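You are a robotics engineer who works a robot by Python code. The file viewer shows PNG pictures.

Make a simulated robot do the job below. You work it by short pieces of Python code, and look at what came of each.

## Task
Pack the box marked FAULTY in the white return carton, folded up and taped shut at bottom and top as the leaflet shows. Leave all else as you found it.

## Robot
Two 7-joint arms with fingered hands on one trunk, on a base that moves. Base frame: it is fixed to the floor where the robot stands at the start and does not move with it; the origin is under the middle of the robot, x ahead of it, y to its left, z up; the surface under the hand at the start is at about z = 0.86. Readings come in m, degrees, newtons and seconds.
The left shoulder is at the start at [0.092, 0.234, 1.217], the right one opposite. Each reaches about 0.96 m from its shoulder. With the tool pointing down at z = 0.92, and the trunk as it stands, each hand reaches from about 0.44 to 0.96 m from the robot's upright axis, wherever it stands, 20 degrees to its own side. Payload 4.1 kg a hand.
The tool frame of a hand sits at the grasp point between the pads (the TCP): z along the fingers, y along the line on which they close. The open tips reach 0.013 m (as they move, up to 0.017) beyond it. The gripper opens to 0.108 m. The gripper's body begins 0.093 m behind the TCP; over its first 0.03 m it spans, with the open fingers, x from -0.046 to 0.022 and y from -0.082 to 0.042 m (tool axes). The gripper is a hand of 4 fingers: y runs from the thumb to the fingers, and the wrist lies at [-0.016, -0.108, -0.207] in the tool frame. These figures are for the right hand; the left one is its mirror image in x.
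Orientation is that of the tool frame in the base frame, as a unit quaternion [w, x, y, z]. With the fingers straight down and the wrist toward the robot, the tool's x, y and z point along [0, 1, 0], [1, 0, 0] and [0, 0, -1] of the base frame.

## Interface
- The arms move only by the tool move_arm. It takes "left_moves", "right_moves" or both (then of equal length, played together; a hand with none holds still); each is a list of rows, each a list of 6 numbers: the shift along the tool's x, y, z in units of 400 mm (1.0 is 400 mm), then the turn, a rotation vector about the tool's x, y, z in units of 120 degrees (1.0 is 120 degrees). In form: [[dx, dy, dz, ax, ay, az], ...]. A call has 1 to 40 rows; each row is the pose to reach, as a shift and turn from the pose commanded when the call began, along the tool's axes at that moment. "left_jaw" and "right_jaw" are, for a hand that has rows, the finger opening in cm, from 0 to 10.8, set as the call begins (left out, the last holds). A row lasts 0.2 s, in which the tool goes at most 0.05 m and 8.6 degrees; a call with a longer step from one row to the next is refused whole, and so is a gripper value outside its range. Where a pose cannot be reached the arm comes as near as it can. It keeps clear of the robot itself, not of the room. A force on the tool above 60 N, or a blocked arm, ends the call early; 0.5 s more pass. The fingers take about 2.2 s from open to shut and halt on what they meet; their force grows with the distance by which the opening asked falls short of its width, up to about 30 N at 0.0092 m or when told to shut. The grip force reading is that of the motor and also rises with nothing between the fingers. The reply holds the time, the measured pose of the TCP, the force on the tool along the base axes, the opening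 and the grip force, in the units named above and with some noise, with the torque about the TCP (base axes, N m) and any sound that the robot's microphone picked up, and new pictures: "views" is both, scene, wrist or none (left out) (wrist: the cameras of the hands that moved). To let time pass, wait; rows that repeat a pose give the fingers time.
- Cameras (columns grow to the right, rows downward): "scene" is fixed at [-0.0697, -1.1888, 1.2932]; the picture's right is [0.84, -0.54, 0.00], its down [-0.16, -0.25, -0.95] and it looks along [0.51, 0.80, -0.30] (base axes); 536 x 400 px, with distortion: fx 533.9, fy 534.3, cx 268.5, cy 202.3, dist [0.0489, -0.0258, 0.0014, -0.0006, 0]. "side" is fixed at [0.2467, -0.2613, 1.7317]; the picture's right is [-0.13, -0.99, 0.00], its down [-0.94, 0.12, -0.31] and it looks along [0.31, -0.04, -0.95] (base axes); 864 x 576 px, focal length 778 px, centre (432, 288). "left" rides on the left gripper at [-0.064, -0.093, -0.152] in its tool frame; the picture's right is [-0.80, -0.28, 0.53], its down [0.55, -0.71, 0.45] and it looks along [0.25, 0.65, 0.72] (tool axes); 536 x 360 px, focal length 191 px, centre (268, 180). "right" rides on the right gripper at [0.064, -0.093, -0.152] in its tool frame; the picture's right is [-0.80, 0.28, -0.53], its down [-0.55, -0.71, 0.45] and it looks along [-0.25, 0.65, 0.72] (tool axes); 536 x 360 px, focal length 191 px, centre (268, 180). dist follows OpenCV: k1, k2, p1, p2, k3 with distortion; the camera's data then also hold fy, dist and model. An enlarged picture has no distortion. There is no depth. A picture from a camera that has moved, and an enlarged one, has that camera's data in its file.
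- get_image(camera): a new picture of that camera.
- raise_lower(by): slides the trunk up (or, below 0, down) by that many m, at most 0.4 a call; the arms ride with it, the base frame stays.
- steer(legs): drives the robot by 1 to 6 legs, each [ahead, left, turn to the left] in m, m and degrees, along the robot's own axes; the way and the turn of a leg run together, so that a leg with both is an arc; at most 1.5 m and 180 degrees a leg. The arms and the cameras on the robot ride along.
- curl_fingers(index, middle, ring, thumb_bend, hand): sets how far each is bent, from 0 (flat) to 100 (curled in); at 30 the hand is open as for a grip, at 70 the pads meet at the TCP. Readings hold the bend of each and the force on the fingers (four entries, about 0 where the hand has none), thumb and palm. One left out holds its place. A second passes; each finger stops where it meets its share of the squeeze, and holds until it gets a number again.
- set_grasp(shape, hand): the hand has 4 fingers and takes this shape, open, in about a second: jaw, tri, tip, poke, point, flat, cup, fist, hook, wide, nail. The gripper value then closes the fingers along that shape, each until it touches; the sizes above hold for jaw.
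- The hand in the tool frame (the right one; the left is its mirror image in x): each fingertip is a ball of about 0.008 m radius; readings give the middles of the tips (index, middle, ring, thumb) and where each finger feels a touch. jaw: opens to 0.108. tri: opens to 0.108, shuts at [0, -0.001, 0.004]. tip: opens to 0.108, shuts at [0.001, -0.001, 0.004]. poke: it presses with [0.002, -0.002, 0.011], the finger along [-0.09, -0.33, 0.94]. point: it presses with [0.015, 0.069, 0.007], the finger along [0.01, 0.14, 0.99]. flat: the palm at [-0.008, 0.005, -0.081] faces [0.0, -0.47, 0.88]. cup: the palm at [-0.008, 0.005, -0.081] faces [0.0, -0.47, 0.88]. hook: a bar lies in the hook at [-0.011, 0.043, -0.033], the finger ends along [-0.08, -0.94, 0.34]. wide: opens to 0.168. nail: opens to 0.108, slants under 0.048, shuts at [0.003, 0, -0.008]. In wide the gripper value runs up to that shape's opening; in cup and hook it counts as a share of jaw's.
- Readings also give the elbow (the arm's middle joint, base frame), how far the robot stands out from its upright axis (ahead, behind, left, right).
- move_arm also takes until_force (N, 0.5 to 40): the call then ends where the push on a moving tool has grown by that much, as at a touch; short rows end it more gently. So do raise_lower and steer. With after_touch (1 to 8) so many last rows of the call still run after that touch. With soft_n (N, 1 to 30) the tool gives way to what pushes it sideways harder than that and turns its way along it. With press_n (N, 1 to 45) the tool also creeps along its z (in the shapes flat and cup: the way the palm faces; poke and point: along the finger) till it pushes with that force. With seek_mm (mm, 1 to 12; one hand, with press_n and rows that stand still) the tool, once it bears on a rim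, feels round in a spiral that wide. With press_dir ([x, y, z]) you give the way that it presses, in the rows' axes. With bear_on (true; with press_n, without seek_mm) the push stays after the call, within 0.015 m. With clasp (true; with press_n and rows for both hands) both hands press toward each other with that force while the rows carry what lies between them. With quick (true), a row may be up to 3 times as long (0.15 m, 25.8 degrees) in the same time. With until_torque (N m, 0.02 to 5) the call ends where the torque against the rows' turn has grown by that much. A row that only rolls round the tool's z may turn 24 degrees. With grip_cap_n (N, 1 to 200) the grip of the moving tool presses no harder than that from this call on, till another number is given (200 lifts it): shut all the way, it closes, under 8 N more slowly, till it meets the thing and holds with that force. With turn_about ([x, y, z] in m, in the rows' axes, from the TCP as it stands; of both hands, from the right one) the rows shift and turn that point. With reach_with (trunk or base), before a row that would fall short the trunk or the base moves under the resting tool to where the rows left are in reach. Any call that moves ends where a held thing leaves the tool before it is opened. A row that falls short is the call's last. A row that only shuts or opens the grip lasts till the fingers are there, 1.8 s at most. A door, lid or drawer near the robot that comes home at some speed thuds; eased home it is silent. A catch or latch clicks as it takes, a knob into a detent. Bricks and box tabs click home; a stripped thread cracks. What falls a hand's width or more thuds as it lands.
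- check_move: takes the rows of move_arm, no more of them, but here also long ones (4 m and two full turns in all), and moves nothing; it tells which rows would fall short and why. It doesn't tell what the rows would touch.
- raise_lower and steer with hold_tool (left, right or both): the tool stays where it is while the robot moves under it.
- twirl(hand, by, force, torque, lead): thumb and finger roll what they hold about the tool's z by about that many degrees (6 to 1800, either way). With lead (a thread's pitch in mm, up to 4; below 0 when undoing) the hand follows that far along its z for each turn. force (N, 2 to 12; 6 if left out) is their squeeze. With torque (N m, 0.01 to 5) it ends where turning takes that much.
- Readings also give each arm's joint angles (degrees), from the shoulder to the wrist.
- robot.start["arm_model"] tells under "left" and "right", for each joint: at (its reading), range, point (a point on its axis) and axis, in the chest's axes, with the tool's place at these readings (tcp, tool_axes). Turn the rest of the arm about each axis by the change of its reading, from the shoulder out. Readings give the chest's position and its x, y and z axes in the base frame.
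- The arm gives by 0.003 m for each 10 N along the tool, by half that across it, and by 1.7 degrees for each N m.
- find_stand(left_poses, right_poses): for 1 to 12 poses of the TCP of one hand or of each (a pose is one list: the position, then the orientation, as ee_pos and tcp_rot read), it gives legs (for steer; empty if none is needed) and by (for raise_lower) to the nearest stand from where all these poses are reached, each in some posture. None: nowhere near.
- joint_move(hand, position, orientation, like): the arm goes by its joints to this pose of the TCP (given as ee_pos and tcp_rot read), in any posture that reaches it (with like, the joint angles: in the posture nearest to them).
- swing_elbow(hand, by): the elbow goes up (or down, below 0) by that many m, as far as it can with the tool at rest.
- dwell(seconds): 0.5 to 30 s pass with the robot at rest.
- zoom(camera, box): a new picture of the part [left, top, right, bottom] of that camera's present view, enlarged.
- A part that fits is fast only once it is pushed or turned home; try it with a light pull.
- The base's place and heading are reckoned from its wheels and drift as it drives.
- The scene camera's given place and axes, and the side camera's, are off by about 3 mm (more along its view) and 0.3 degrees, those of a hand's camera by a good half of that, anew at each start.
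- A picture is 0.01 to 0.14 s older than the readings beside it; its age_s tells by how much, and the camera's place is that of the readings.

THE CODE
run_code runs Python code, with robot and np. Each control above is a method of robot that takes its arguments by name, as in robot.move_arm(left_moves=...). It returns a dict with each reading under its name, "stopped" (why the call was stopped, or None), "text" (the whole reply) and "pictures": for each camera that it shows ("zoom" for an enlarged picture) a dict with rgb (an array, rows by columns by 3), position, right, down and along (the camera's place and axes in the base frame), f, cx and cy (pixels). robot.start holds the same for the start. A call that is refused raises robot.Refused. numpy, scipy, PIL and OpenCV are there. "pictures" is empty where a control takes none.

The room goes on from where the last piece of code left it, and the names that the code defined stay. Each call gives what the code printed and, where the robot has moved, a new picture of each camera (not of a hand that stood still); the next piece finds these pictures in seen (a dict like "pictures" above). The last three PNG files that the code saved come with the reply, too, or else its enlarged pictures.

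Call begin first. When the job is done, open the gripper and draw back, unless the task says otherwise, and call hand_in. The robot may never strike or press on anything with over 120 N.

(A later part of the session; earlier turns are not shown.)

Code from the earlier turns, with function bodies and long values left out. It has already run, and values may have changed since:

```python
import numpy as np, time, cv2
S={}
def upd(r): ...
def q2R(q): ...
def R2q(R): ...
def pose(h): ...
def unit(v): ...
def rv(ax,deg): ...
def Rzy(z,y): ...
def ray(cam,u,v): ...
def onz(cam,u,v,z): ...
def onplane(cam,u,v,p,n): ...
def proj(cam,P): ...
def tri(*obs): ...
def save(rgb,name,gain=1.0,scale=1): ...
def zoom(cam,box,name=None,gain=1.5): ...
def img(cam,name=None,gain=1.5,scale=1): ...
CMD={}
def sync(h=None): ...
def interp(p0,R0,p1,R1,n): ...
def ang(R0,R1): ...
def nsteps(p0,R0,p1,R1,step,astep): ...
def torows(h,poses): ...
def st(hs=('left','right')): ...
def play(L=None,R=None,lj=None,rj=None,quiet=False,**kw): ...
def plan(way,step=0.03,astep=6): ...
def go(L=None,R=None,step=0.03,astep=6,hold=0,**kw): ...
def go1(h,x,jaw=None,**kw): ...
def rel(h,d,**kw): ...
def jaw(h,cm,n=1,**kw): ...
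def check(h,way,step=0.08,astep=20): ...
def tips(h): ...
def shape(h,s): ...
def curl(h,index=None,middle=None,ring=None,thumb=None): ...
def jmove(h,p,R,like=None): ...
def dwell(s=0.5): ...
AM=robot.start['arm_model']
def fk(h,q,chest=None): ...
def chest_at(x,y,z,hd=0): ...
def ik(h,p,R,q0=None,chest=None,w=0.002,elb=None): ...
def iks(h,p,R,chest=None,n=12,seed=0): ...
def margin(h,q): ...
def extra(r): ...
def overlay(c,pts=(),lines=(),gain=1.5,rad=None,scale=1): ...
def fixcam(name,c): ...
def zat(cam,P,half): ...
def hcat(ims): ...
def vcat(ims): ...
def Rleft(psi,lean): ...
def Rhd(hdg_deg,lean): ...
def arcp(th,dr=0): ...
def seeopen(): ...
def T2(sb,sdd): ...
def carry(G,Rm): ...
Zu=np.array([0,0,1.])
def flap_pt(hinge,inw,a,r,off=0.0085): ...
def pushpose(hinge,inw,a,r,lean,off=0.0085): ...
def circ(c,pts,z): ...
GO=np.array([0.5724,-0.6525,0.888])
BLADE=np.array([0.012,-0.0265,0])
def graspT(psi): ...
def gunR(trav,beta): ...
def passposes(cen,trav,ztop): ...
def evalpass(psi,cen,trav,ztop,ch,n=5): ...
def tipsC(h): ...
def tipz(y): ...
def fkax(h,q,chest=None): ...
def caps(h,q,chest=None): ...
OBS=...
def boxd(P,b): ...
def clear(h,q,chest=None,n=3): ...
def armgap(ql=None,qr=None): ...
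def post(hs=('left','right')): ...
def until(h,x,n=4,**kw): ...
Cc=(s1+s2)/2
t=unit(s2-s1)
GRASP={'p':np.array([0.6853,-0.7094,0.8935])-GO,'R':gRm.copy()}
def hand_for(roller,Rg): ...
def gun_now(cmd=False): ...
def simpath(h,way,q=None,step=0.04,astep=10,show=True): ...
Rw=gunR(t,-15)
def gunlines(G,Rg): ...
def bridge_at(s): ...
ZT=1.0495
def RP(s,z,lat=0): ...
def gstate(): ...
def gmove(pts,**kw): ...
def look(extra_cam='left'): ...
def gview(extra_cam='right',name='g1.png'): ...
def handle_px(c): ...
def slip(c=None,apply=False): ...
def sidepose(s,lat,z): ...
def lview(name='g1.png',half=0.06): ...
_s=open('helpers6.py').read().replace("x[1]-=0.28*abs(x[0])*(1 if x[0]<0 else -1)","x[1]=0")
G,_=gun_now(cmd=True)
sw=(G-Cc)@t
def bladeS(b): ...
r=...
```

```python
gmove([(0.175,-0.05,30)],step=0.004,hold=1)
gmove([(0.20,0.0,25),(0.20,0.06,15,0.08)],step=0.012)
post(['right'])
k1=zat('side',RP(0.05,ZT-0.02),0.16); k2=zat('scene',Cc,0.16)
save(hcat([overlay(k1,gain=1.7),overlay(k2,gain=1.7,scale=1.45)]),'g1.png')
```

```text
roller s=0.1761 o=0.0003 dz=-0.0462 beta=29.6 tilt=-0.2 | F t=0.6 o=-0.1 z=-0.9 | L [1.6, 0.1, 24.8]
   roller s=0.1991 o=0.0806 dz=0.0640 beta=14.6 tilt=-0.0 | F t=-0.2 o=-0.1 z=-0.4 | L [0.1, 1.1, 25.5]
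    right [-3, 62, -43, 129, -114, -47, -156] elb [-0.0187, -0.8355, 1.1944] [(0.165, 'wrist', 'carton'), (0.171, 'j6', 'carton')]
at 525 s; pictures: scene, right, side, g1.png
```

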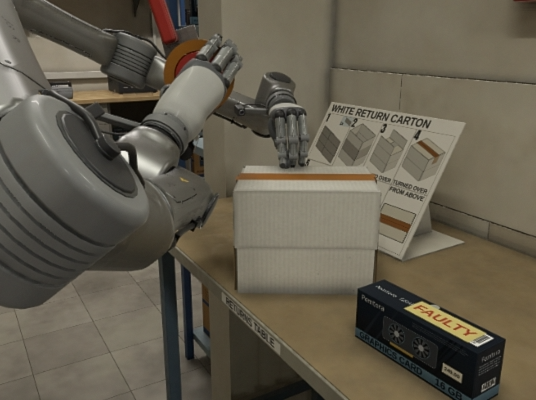

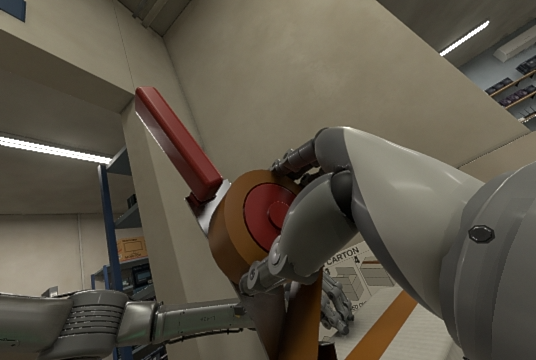

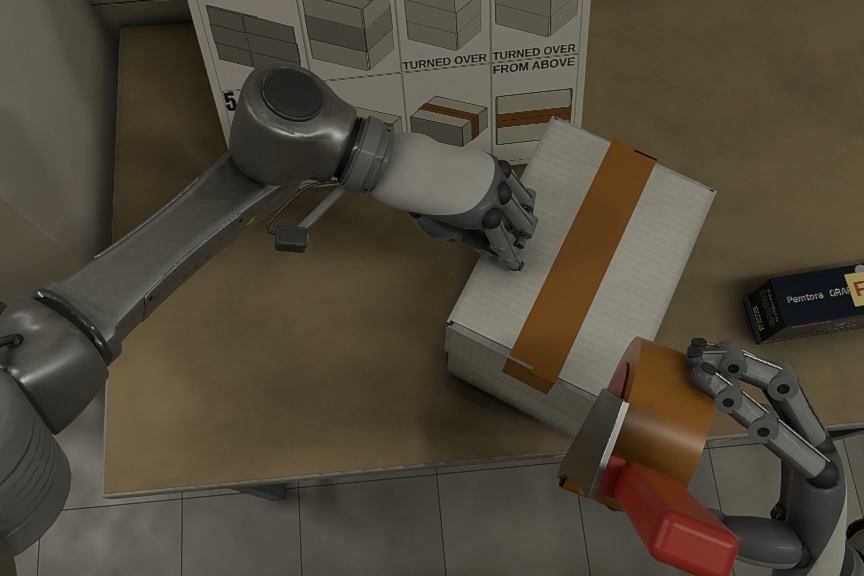

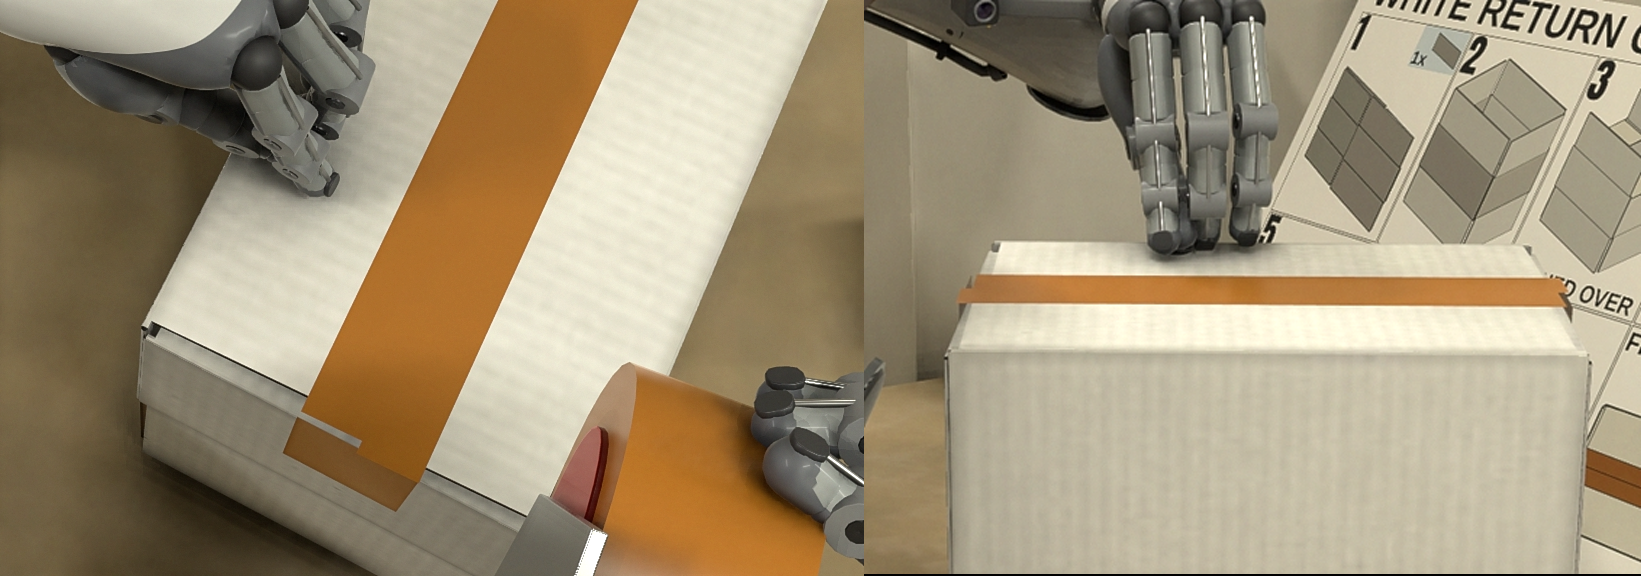

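```python
sync('left'); until('left',(CMD['left'][0]+[0,0,0.05],None),step=0.006); sync('left')
go(L=[(CMD['left'][0]+[-0.02,0.10,0.08],None),([0.40,-0.10,1.22],Rhd(-90,10))]); post(['left'])
slip(apply=True)
pdn,Rdn=hand_for(GO,np.eye(3))
way=[hand_for(RP(0.10,ZT+0.11,0.14),gunR(t,0)),(np.array([0.56,-0.70,1.24]),Rw@GRASP['R']),(np.array([0.58,-0.75,1.18]),Rdn)]
q=simpath('right',way,show=False); print(np.round(q)); check('right',way)
```

```text
L p=[ 0.4982 -0.3631  1.0962] err_mm=[ -1.4  -1.  -13.3] aerr=0.7 F=[-0.9, -0.5, -0.2] T=[0.0, 0.01, 0.0] open=0.0 ff=[0.0, 0.0, 0.0, 0.0, 0.0, 0.0]
 L p=[ 0.3984 -0.0995  1.2207] err_mm=[-1.6  0.5  0.7] aerr=0.3 F=[-0.2, 0.3, 0.9] T=[-0.03, -0.01, -0.03] open=0.0 ff=[0.0, 0.2, 0.0, 0.0, 0.0, 0.0]
    left [70, 78, -75, 110, -46, 48, 116] elb [0.1905, 0.2976, 1.4352] [(0.108, 'j6', 'pillar'), (0.115, 'fore', 'pillar')]
   slip px [-3.2 26. ] ry,rz [-9.6  0. ] true roller s=0.1994 o=0.0819 dz=0.0634 tilt=1.3 yaw=1.0
worst (0.166, 'wrist', 'box') margin 1
[ 101.   83. -146.   95.  -11.  -14. -171.]
every row is in reach
right fingertips at the last pose, as now bent (base frame): [[0.619, -0.796, 1.176], [0.603, -0.806, 1.172], [0.586, -0.813, 1.173], [0.546, -0.705, 1.177]]
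at 532 s; pictures: scene, left, side
```

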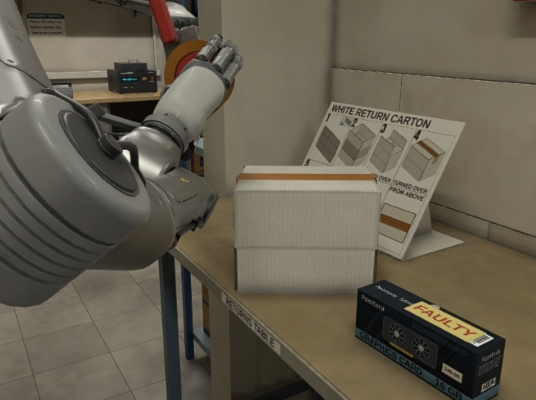

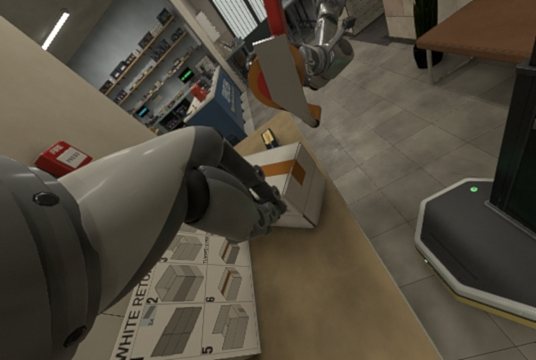

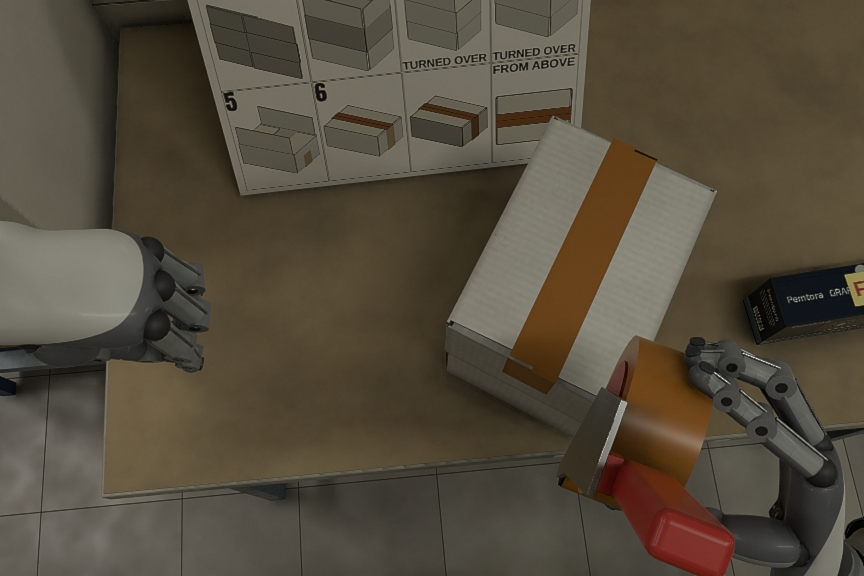

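```python
go(R=way[:2],step=0.025,astep=4); post(['right'])
jmove('right',[0.58,-0.75,1.22],Rdn,like=[95,78,-94,82,-109,80,-94]); post(['right'])
r=upd(robot.raise_lower(by=-0.07)); extra(r); sync()
slip(apply=True); pdn,Rdn=hand_for(GO,np.eye(3))
go(R=[(pdn+[-0.02,0,0.13],Rdn)],step=0.02); post(['right'])
go(R=[(pdn+[0,0,0.025],Rdn)],step=0.01); post(['right']); slip()
G,Rg=gun_now(); k1=zat('side',GO+[0.08,-0.02,0.02],0.13); k2=zat('scene',GO+[0.06,-0.02,0.01],0.1)
save(hcat([overlay(k1,lines=gunlines(G,Rg),gain=1.9),overlay(k2,lines=gunlines(G,Rg),gain=1.9,scale=1.45)]),'g1.png')
```

```text
R p=[ 0.5612 -0.7014  1.2389] err_mm=[ 1.2 -1.4 -1.1] aerr=0.9 F=[-0.3, -0.2, -4.1] T=[-0.09, 0.02, 0.01] open=0.1004 ff=[20.2, 14.2, 6.6, 0.0, 40.2, 0.1]
    right [23, 80, -44, 82, -118, -42, -75] elb [0.0766, -0.8689, 1.3164] [(0.171, 'wrist', 'box'), (0.202, 'fore', 'box')]
 R p=[ 0.5797 -0.7494  1.2198] err_mm=[-0.3  0.6 -0.2] aerr=0.2 F=[-0.6, 1.0, -3.8] T=[-0.01, 0.03, -0.02] open=0.1004 ff=[19.5, 13.8, 6.4, 0.1, 37.4, 0.0]
    right [88, 82, -90, 88, -112, 71, -86] elb [0.1832, -0.8233, 1.502] [(0.313, 'wrist', 'carton'), (0.315, 'cam', 'carton')]
   slip px [ 1.6 28.6] ry,rz [-11.   0.] true roller s=-0.1310 o=0.2268 dz=0.0930 tilt=88.5 yaw=-0.8
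 R p=[ 0.6657 -0.7084  1.0268] err_mm=[-0.5 -1.  -1.3] aerr=0.3 F=[-0.5, 0.3, -4.1] T=[-0.01, 0.05, 0.0] open=0.1004 ff=[19.3, 13.8, 6.3, 0.0, 37.1, 0.0]
    right [80, 63, -91, 69, -117, 61, -81] elb [0.2756, -0.7608, 1.3605] [(0.122, 'wrist', 'carton'), (0.151, 'cam', 'carton')]
 R p=[ 0.6869 -0.7084  0.924 ] err_mm=[ 0.7 -1.   0.9] aerr=0.3 F=[0.3, -0.6, -5.0] T=[0.0, 0.0, 0.02] open=0.1004 ff=[19.3, 13.7, 6.3, 0.0, 37.0, 0.0]
    right [71, 53, -91, 54, -120, 53, -81] elb [0.3031, -0.7235, 1.293] [(0.056, 'wrist', 'carton'), (0.105, 'cam', 'carton')]
   slip px [ 1.7 30.5] ry,rz [-11.8   0. ] true roller s=-0.1960 o=0.1321 dz=-0.1346 tilt=89.0 yaw=-0.4
at 547 s; pictures: scene, right, left, side, g1.png
```

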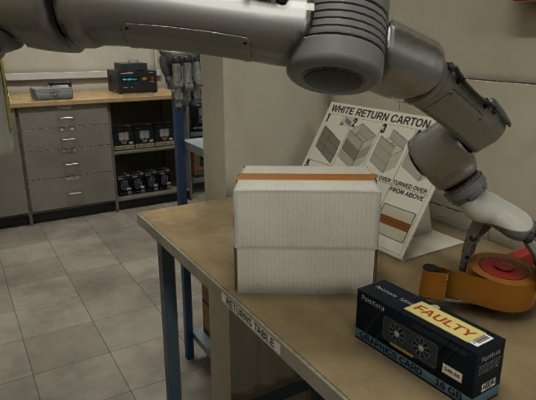

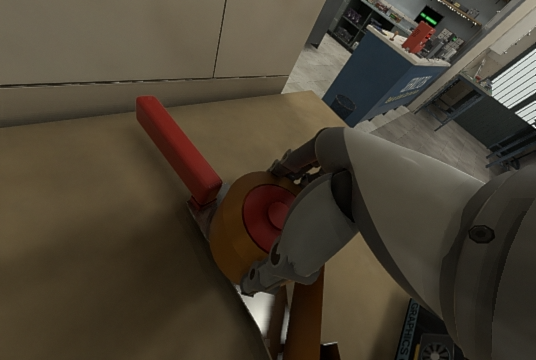

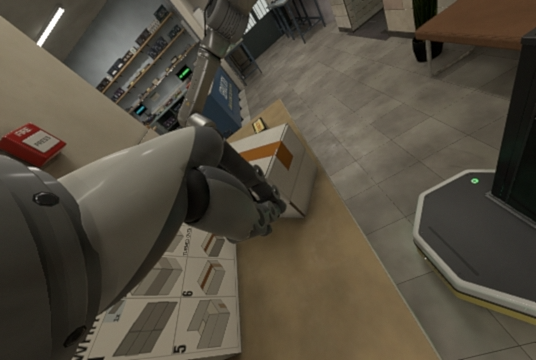

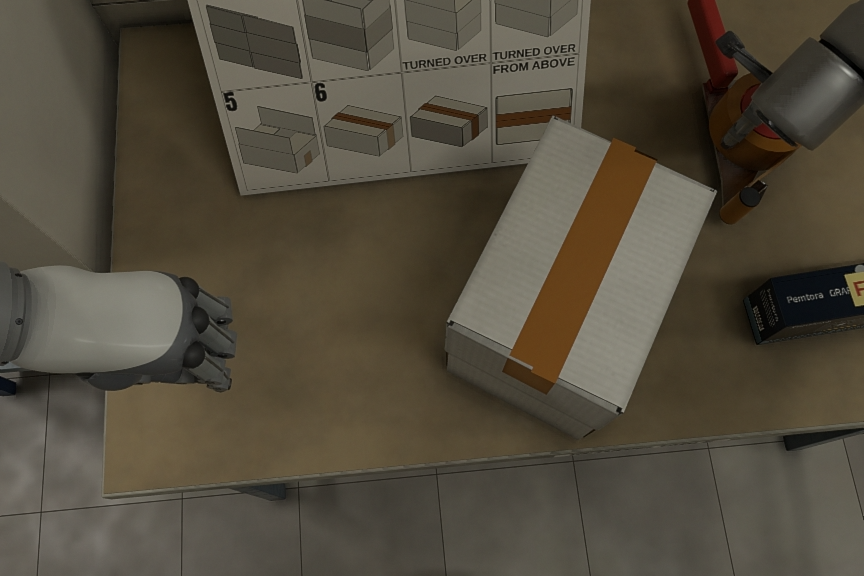

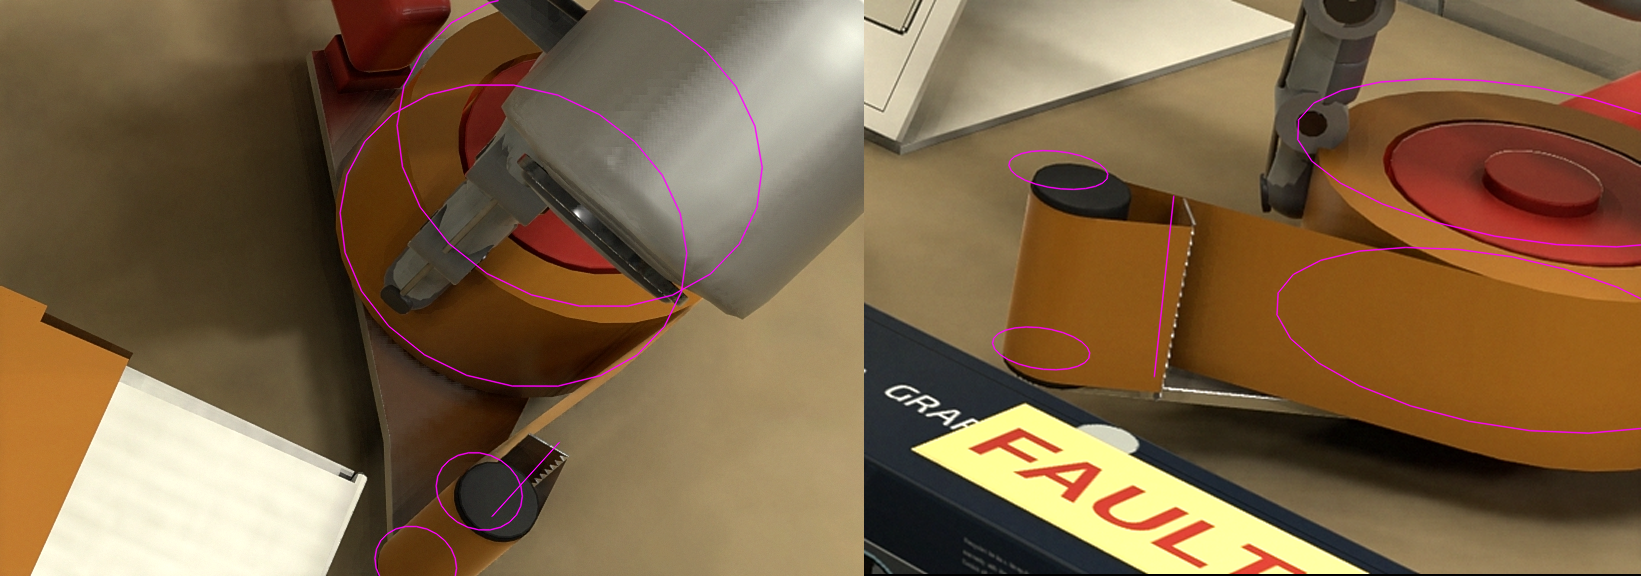

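```python
r=go(R=(pdn+[0.002,0.004,-0.01],Rdn),step=0.003,until_force=5); dwell(0.5); st(['right'])
jaw('right',13.5,n=5)
sync('right'); until('right',(CMD['right'][0]+[-0.01,0,0.13],None),step=0.012); post(['right'])
go(R=([0.60,-0.74,1.20],None))
shape('right','jaw')
Rv=Rhd(125,0); pv=np.array([0.64,-0.62,1.02])
print([(np.round(q).astype(int).tolist(),clear('right',q,n=1)) for q,_ in iks('right',pv,Rv,n=6)])
k1=zat('side',GO+[0.1,-0.02,0.02],0.15); save(overlay(k1,lines=gunlines(GO,np.eye(3)),gain=1.9),'g1.png')
```

```text
!! stopped in row 8 (right hand): the force on the tool changed by as much as was asked; the commanded pose now lies on the row's line, as far along as the tool got
 R p=[ 0.6885 -0.7079  0.9059] err_mm=[0. 0. 0.] aerr=0.0 F=[0.4, 0.8, -1.5] T=[-0.06, 0.07, 0.05] open=0.0993 ff=[20.4, 14.0, 6.7, 0.1, 38.6, 0.0]
 R p=[ 0.6884 -0.7079  0.906 ] err_mm=[-0.1  0.   0.1] aerr=0.0 F=[-0.3, 0.2, -2.8] T=[-0.05, 0.09, 0.03] open=0.0993 ff=[20.5, 14.0, 6.7, 0.0, 38.5, 0.1]
 R p=[ 0.6865 -0.7074  0.9045] err_mm=[-2.   0.5 -1.4] aerr=0.2 F=[0.0, 0.4, 0.1] T=[0.03, 0.0, 0.01] open=0.1354 ff=[0.0, 0.1, 0.0, 0.0, 0.0, 0.1]
 R p=[ 0.6773 -0.7064  1.0356] err_mm=[0.8 1.  1.1] aerr=0.0 F=[-0.1, -0.1, 0.3] T=[0.05, 0.03, -0.03] open=0.1354 ff=[0.0, 0.0, 0.0, 0.1, 0.1, 0.0]
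    right [80, 62, -90, 66, -117, 62, -83] elb [0.283, -0.7534, 1.3595] [(0.131, 'wrist', 'carton'), (0.161, 'cam', 'leaflet')]
 R p=[ 0.5992 -0.7406  1.2006] err_mm=[-0.8 -0.6  0.6] aerr=0.0 F=[-0.2, 0.7, -0.3] T=[0.0, 0.0, -0.03] open=0.1354 ff=[0.0, 0.1, 0.0, 0.0, 0.0, 0.0]
[]
at 561 s; pictures: scene, right, side, g1.png
```

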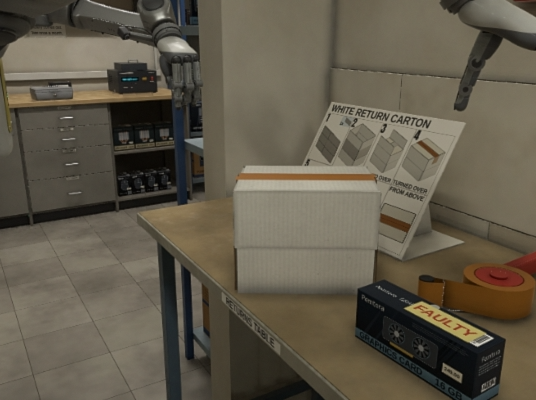

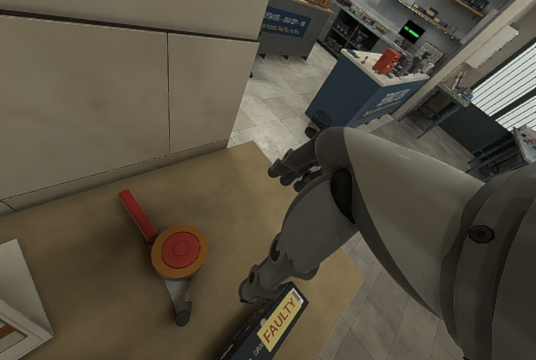

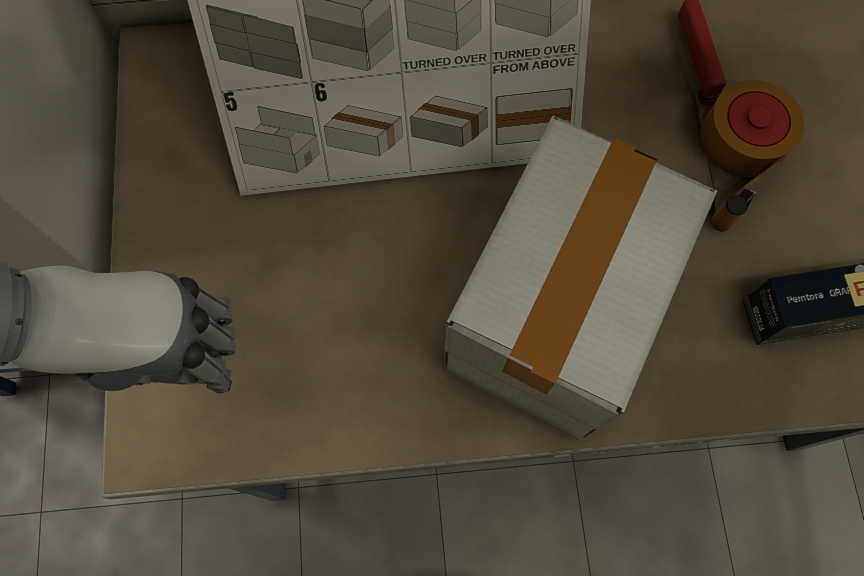

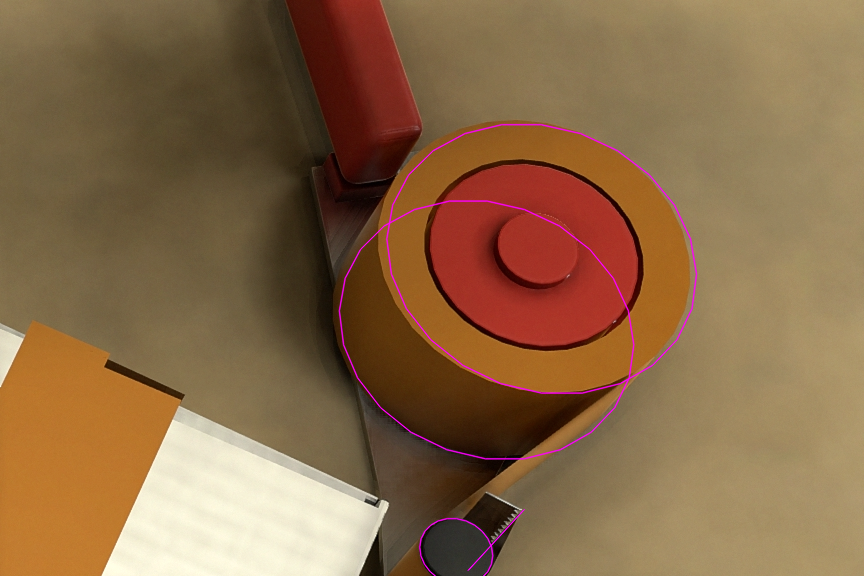

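```python
Rv=Rhd(70,0); pv=np.array([0.62,-0.70,1.04])
q,e,a_,pts=ik('right',pv+[0,0,0.14],Rv,[70,70,-80,75,-30,45,95],w=0.01); print(np.round(q),e)
jmove('right',pv+[0,0,0.14],Rv,like=q)
go(R=(pv,Rv)); post(['right']); dwell(0.5)
k3=zat('right',RP(-0.1225,ZT-0.04),0.10); save(overlay(k3,gain=2,scale=1.7),'g1.png')
```

```text
[ 81.  66. -91.  41. -34.  79.  94.] 9.417001625064264e-06
 R p=[ 0.6204 -0.6992  1.1801] err_mm=[0.4 0.8 0.1] aerr=0.2 F=[-0.1, -0.6, 0.1] T=[-0.01, 0.02, -0.03] open=0.1041 ff=[0.0, 0.1, 0.0, 0.0, 0.0, 0.0]
 R p=[ 0.62   -0.7008  1.0398] err_mm=[ 0.  -0.8 -0.2] aerr=0.2 F=[0.5, -0.2, 0.7] T=[0.0, -0.01, -0.06] open=0.1041 ff=[0.0, 0.1, 0.0, 0.0, 0.0, 0.0]
    right [68, 62, -87, 41, -33, 70, 86] elb [0.2661, -0.7712, 1.3034] [(0.211, 'cam', 'carton'), (0.222, 'wrist', 'carton')]
at 569 s; pictures: scene, right, side, g1.png
```

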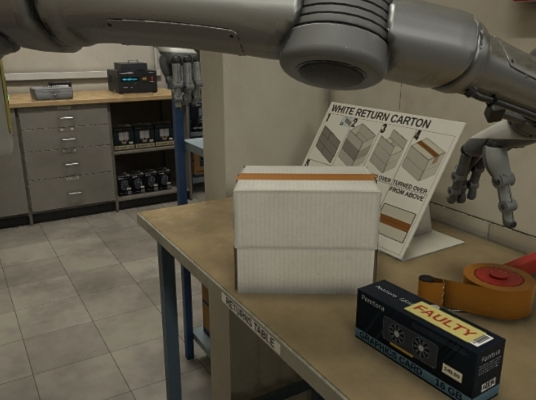

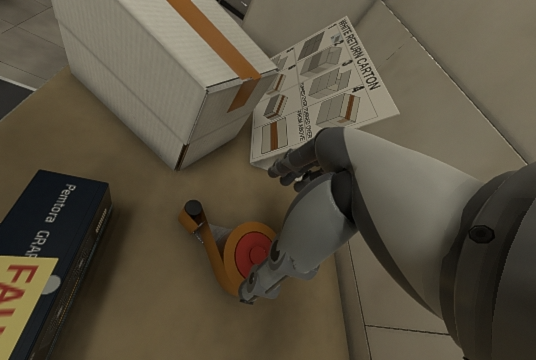

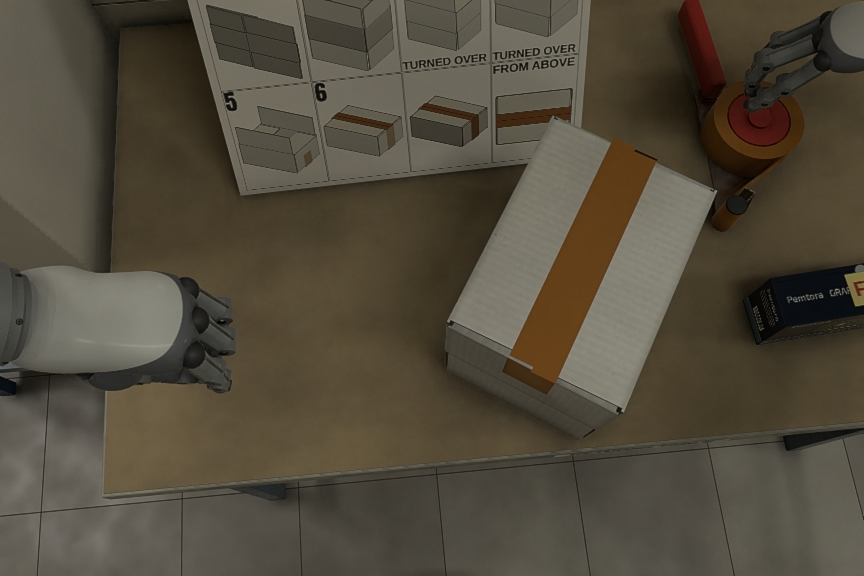

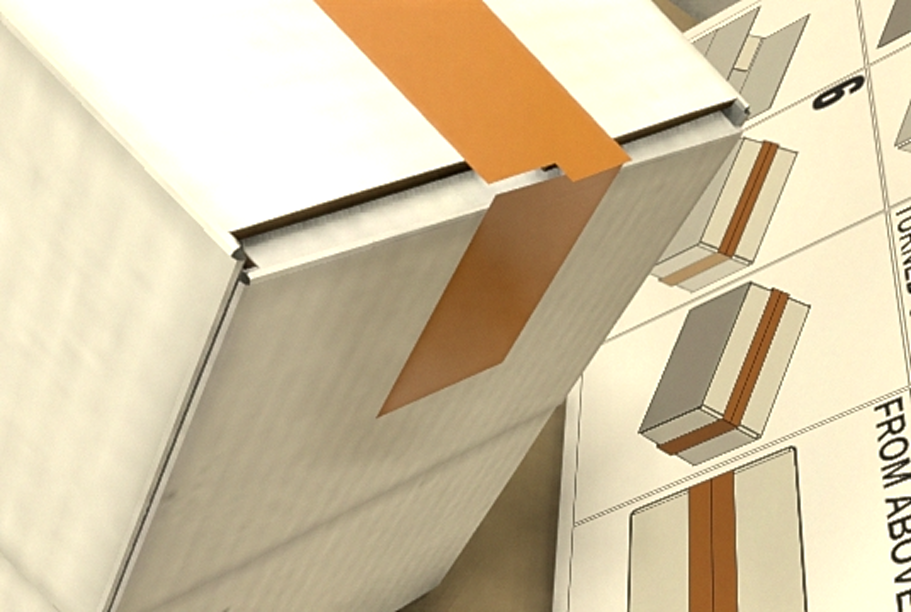

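```python
import os
cs=fixcam('side',img('side')); cc=fixcam('scene',img('scene'))
save(overlay(cs,gain=1.5,scale=1.4),'a.png'); save(overlay(cc,gain=1.6,scale=2),'b.png')
st(); post(); print(S['chest position']); print({k:(v[0],v[2]) for k,v in OBS.items()})
print(AM['left']['range'],AM['right']['range'])
```

```text
L p=[ 0.3983 -0.1013  1.1511] err_mm=[ 0.2 -0.2 -1.2] aerr=0.2 F=[-0.1, -0.8, 0.1] T=[0.03, 0.0, 0.02] open=0.0 ff=[0.0, 0.0, 0.1, 0.0, 0.0, 0.0]
 R p=[ 0.6204 -0.7003  1.04  ] err_mm=[ 0.4 -0.3  0. ] aerr=0.2 F=[0.1, 0.5, 0.7] T=[0.0, -0.01, -0.01] open=0.1041 ff=[0.0, 0.0, 0.0, 0.1, 0.0, 0.1]
    left [70, 79, -75, 111, -46, 48, 116] elb [0.1902, 0.295, 1.3663] [(0.107, 'j6', 'pillar'), (0.114, 'fore', 'pillar')]
    right [68, 62, -87, 41, -33, 70, 86] elb [0.2662, -0.7685, 1.3017] [(0.21, 'cam', 'carton'), (0.221, 'wrist', 'carton')]
[-0.0912, -0.2667, 1.3186]
{'table': (array([ 0.64, -0.55,  0.83]), array([0.315, 0.64 , 0.03 ])), 'pillar': (array([0.8 , 0.25, 1.  ]), array([0.2 , 0.15, 1.  ])), 'leaflet': (array([ 0.749, -0.3  ,  0.995]), array([0.004, 0.213, 0.15 ])), 'box': (array([ 0.42 , -0.735,  0.9  ]), array([0.04 , 0.105, 0.042])), 'carton': (array([ 0.4861, -0.4335,  0.955 ]), array([0.123, 0.089, 0.096]))}
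[[-66.0, 170.0], [-23.0, 147.0], [-147.0, 147.0], [2.0, 144.0], [-164.0, 164.0], [-115.0, 115.0], [-172.0, 172.0]] [[-66.0, 170.0], [-23.0, 147.0], [-147.0, 147.0], [2.0, 144.0], [-164.0, 164.0], [-115.0, 115.0], [-172.0, 172.0]]
at 571 s; pictures: a.png, b.png
```

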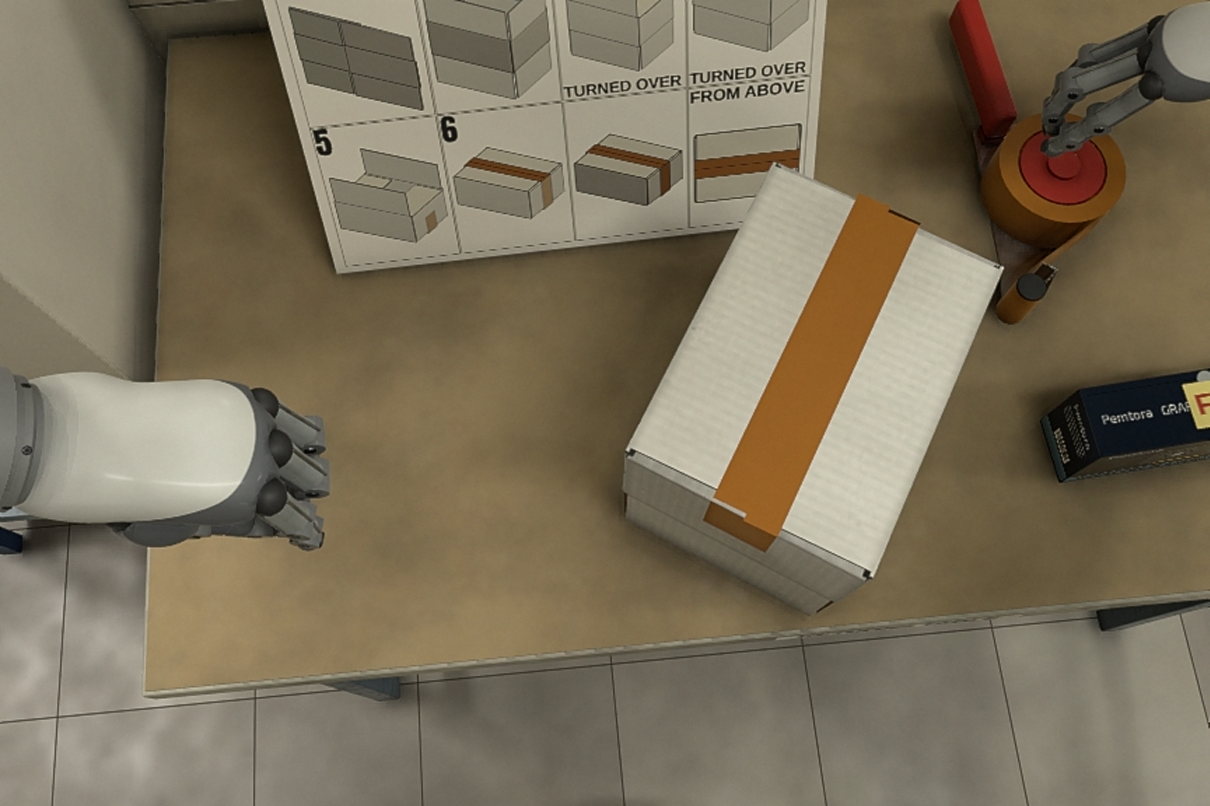

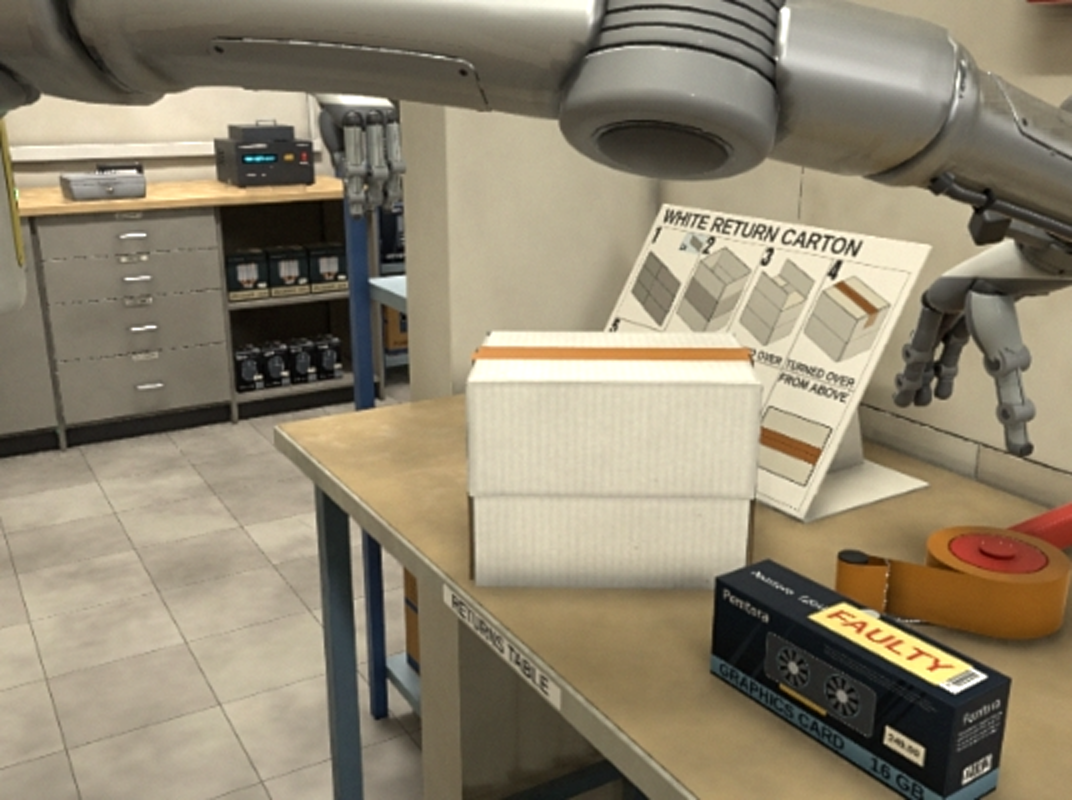

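```python
sync()
go(L=(None,None),R=([0.60,-0.72,1.14],None),lj=6,rj=6,hold=3)
print(S['left_fingertips'],S['right_fingertips'])
for h in ('left','right'):
    a=fkax(h,S[h+'_joint angles']); P,Rt,p=fk(h,S[h+'_joint angles']); print(h,'j7 axis tool',Rt.T@a[6],'pts tool',(p[4:]-P)@Rt, np.linalg.norm(p[3]-p[1]),np.linalg.norm(p[5]-p[3]))
def claspR(h,f,lean,phi=35):
    """returns R and the tool-frame point midway between index & thumb contacts"""
    f=unit(f); l=np.cross(Zu,f); sg=1 if h=='right' else -1; n=sg*l
    T=np.array(S[h+'_fingertips']); d=unit(T[0]-T[3])
    nt=np.array([sg*np.cos(np.radians(phi)),0,np.sin(np.radians(phi))]); nt=unit(nt-d*(nt@d))
    dw=f*np.cos(np.radians(lean))+Zu*np.sin(np.radians(lean))
    R=np.column_stack([n,dw,np.cross(n,dw)])@np.column_stack([nt,d,np.cross(nt,d)]).T
    return R,(T[0]+T[3])/2+nt*0.008
def clasppose(h,C,f,lean,half,phi=35):
    R,m=claspR(h,f,lean,phi); l=np.cross(Zu,unit(f)); sg=1 if h=='right' else -1
    return (np.array(C)-sg*l*half-R@m,R)
for hdg_,C in ((-34.4,[0.486,-0.4335,0.99]),(0,[0.5,-0.3,0.99])):
  f=np.array([np.cos(np.radians(hdg_)),np.sin(np.radians(hdg_)),0])
  for lean in (60,45,0,-30,-45):
    for h in ('left','right'):
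        p,R=clasppose(h,C,f,lean,0.0875)
        sol=iks(h,p,R,n=8)
        sol=sorted(sol,key=lambda s:-margin(h,s[0]))[:3]
        print(hdg_,lean,h,[(np.round(q).astype(int).tolist(),round(margin(h,q)),clear(h,q,n=1)[0][0]) for q,pts in sol])
```

```text
L p=[ 0.3986 -0.1013  1.1506] err_mm=[ 0.3  0.  -0.5] aerr=0.2 F=[0.8, -0.8, 0.2] T=[-0.03, -0.01, 0.0] open=0.0591 ff=[0.0, 0.0, 0.0, 0.1, 0.1, 0.0]
 R p=[ 0.5988 -0.7203  1.139 ] err_mm=[-1.2 -0.3 -1. ] aerr=0.0 F=[-0.4, 0.1, 0.2] T=[0.01, -0.01, -0.01] open=0.0597 ff=[0.1, 0.1, 0.0, 0.0, 0.1, 0.0]
[[-0.0077, 0.038, 0.0043], [0.0102, 0.0378, 0.0044], [0.0281, 0.038, 0.0001], [0.0043, -0.0378, 0.0031]] [[0.0083, 0.0367, 0.0045], [-0.0101, 0.0385, 0.0034], [-0.0273, 0.0393, -0.0002], [-0.0034, -0.038, 0.003]]
left j7 axis tool [-0.     -0.6018 -0.7987] pts tool [[-0.1042 -0.3045 -0.2472]
 [ 0.0163 -0.1083 -0.207 ]
 [ 0.0163 -0.0752 -0.1631]] 0.3841325016362646 0.3335211745577481
right j7 axis tool [0.0001 0.6018 0.7987] pts tool [[ 0.1986 -0.2005 -0.2068]
 [-0.0161 -0.1083 -0.2069]
 [-0.0162 -0.0751 -0.163 ]] 0.3842353159686702 0.334350491645489
-34.4 60 left [([38, 31, -65, 95, 73, 18, -1], 49, 0.049), ([27, 21, -51, 85, 12, 15, 47], 44, 0.04), ([49, 33, -73, 74, -128, -32, -145], 27, 0.049)]
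-34.4 60 right [([-13, 28, -28, 109, -93, -44, 135], 35, 0.048), ([8, 52, -55, 133, 113, 79, -62], 11, 0.048), ([-22, -18, -5, 121, -2, 1, 9], 5, 0.048)]
-34.4 45 left [([32, 26, -56, 89, -2, 0, 74], 49, 0.04), ([31, 25, -52, 96, 28, -7, 43], 48, 0.04), ([52, 37, -71, 81, -127, -12, -138], 34, 0.04)]
-34.4 45 right [([-16, 16, -22, 118, -64, -36, 103], 26, 0.04), ([11, 56, -50, 138, 136, 81, -64], 6, 0.04), ([-20, -8, 10, 126, -163, 20, -168], 1, 0.04)]
-34.4 0 left [([79, 37, -99, 96, 57, -19, 85], 48, 0.079), ([88, 35, -114, 92, 34, -6, 116], 33, 0.087), ([54, 27, -50, 73, -104, 51, -153], 19, 0.087)]
-34.4 0 right [([11, 55, -17, 131, -154, 78, -79], 10, 0.087), ([7, 49, -35, 137, 5, -80, 113], 7, 0.087), ([108, -17, 146, 131, -23, -74, -59], 1, 0.087)]
-34.4 -30 left [([71, 19, -65, 47, -85, 71, -153], 19, 0.103), ([103, 15, -146, 63, 15, 40, 171], 1, 0.103), ([106, -22, 146, 46, -89, -73, -14], 1, 0.104)]
-34.4 -30 right [([18, 58, -17, 112, -119, 79, -85], 32, 0.103), ([38, 76, -50, 112, -109, 57, -73], 32, 0.103), ([30, 74, -50, 132, 52, -62, 128], 12, 0.103)]
-34.4 -45 left [([80, 7, -86, 19, -61, 83, -162], 10, 0.093), ([91, -18, 112, 18, -74, -90, 10], 5, 0.098)]
-34.4 -45 right [([33, 71, -43, 101, -93, 64, -86], 43, 0.097), ([51, 78, -70, 102, -83, 50, -86], 42, 0.097), ([52, 80, -73, 125, 78, -48, 122], 19, 0.097)]
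0 60 left [([-5, 3, -22, 103, -30, 4, 56], 26, 0.051), ([25, 45, -61, 120, 118, 48, -54], 24, 0.071), ([1, 20, -19, 103, -153, -3, -162], 10, 0.06)]
0 60 right [([-5, 12, -20, 106, -14, 4, 50], 35, 0.001), ([27, 55, -66, 121, 113, 51, -42], 23, 0.001), ([1, 31, -19, 103, -148, -8, -157], 15, 0.001)]
0 45 left [([3, 20, -35, 109, -37, -22, 86], 35, 0.074), ([43, 52, -74, 124, 144, 58, -53], 20, 0.116), ([-4, -9, 3, 106, -125, 32, 149], 14, 0.057)]
0 45 right [([0, 27, -30, 110, -30, -16, 84], 34, -0.006), ([-3, -4, 9, 105, -116, 36, 146], 19, -0.006), ([43, 61, -77, 125, 139, 55, -43], 19, -0.006)]
0 0 left [([52, 53, -59, 109, -137, 51, -87], 27, 0.132), ([32, 39, -31, 109, -139, 65, -110], 25, 0.132), ([38, 47, -59, 121, 23, -61, 102], 23, 0.132)]
0 0 right [([40, 58, -47, 108, -129, 48, -102], 35, 0.029), ([24, 42, -20, 108, -133, 64, -122], 31, 0.029), ([38, 58, -61, 122, 26, -50, 103], 22, 0.029)]
0 -30 left [([67, 51, -76, 87, -90, 53, -106], 57, 0.092), ([85, 53, -104, 111, 76, -35, 108], 33, 0.16), ([112, -22, 146, 87, -73, -71, -22], 1, 0.158)]
0 -30 right [([61, 58, -71, 88, -88, 54, -115], 56, 0.054), ([84, 60, -106, 112, 82, -32, 98], 32, 0.054), ([106, -18, 137, 88, -70, -77, -28], 5, 0.054)]
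0 -45 left [([66, 46, -74, 75, -78, 65, -114], 50, 0.067), ([106, -21, 139, 74, -82, -81, -6], 2, 0.135)]
0 -45 right [([62, 52, -70, 75, -77, 68, -121], 47, 0.05), ([100, -17, 131, 75, -80, -86, -12], 6, 0.05)]
at 575 s; pictures: scene, right, left, side
```

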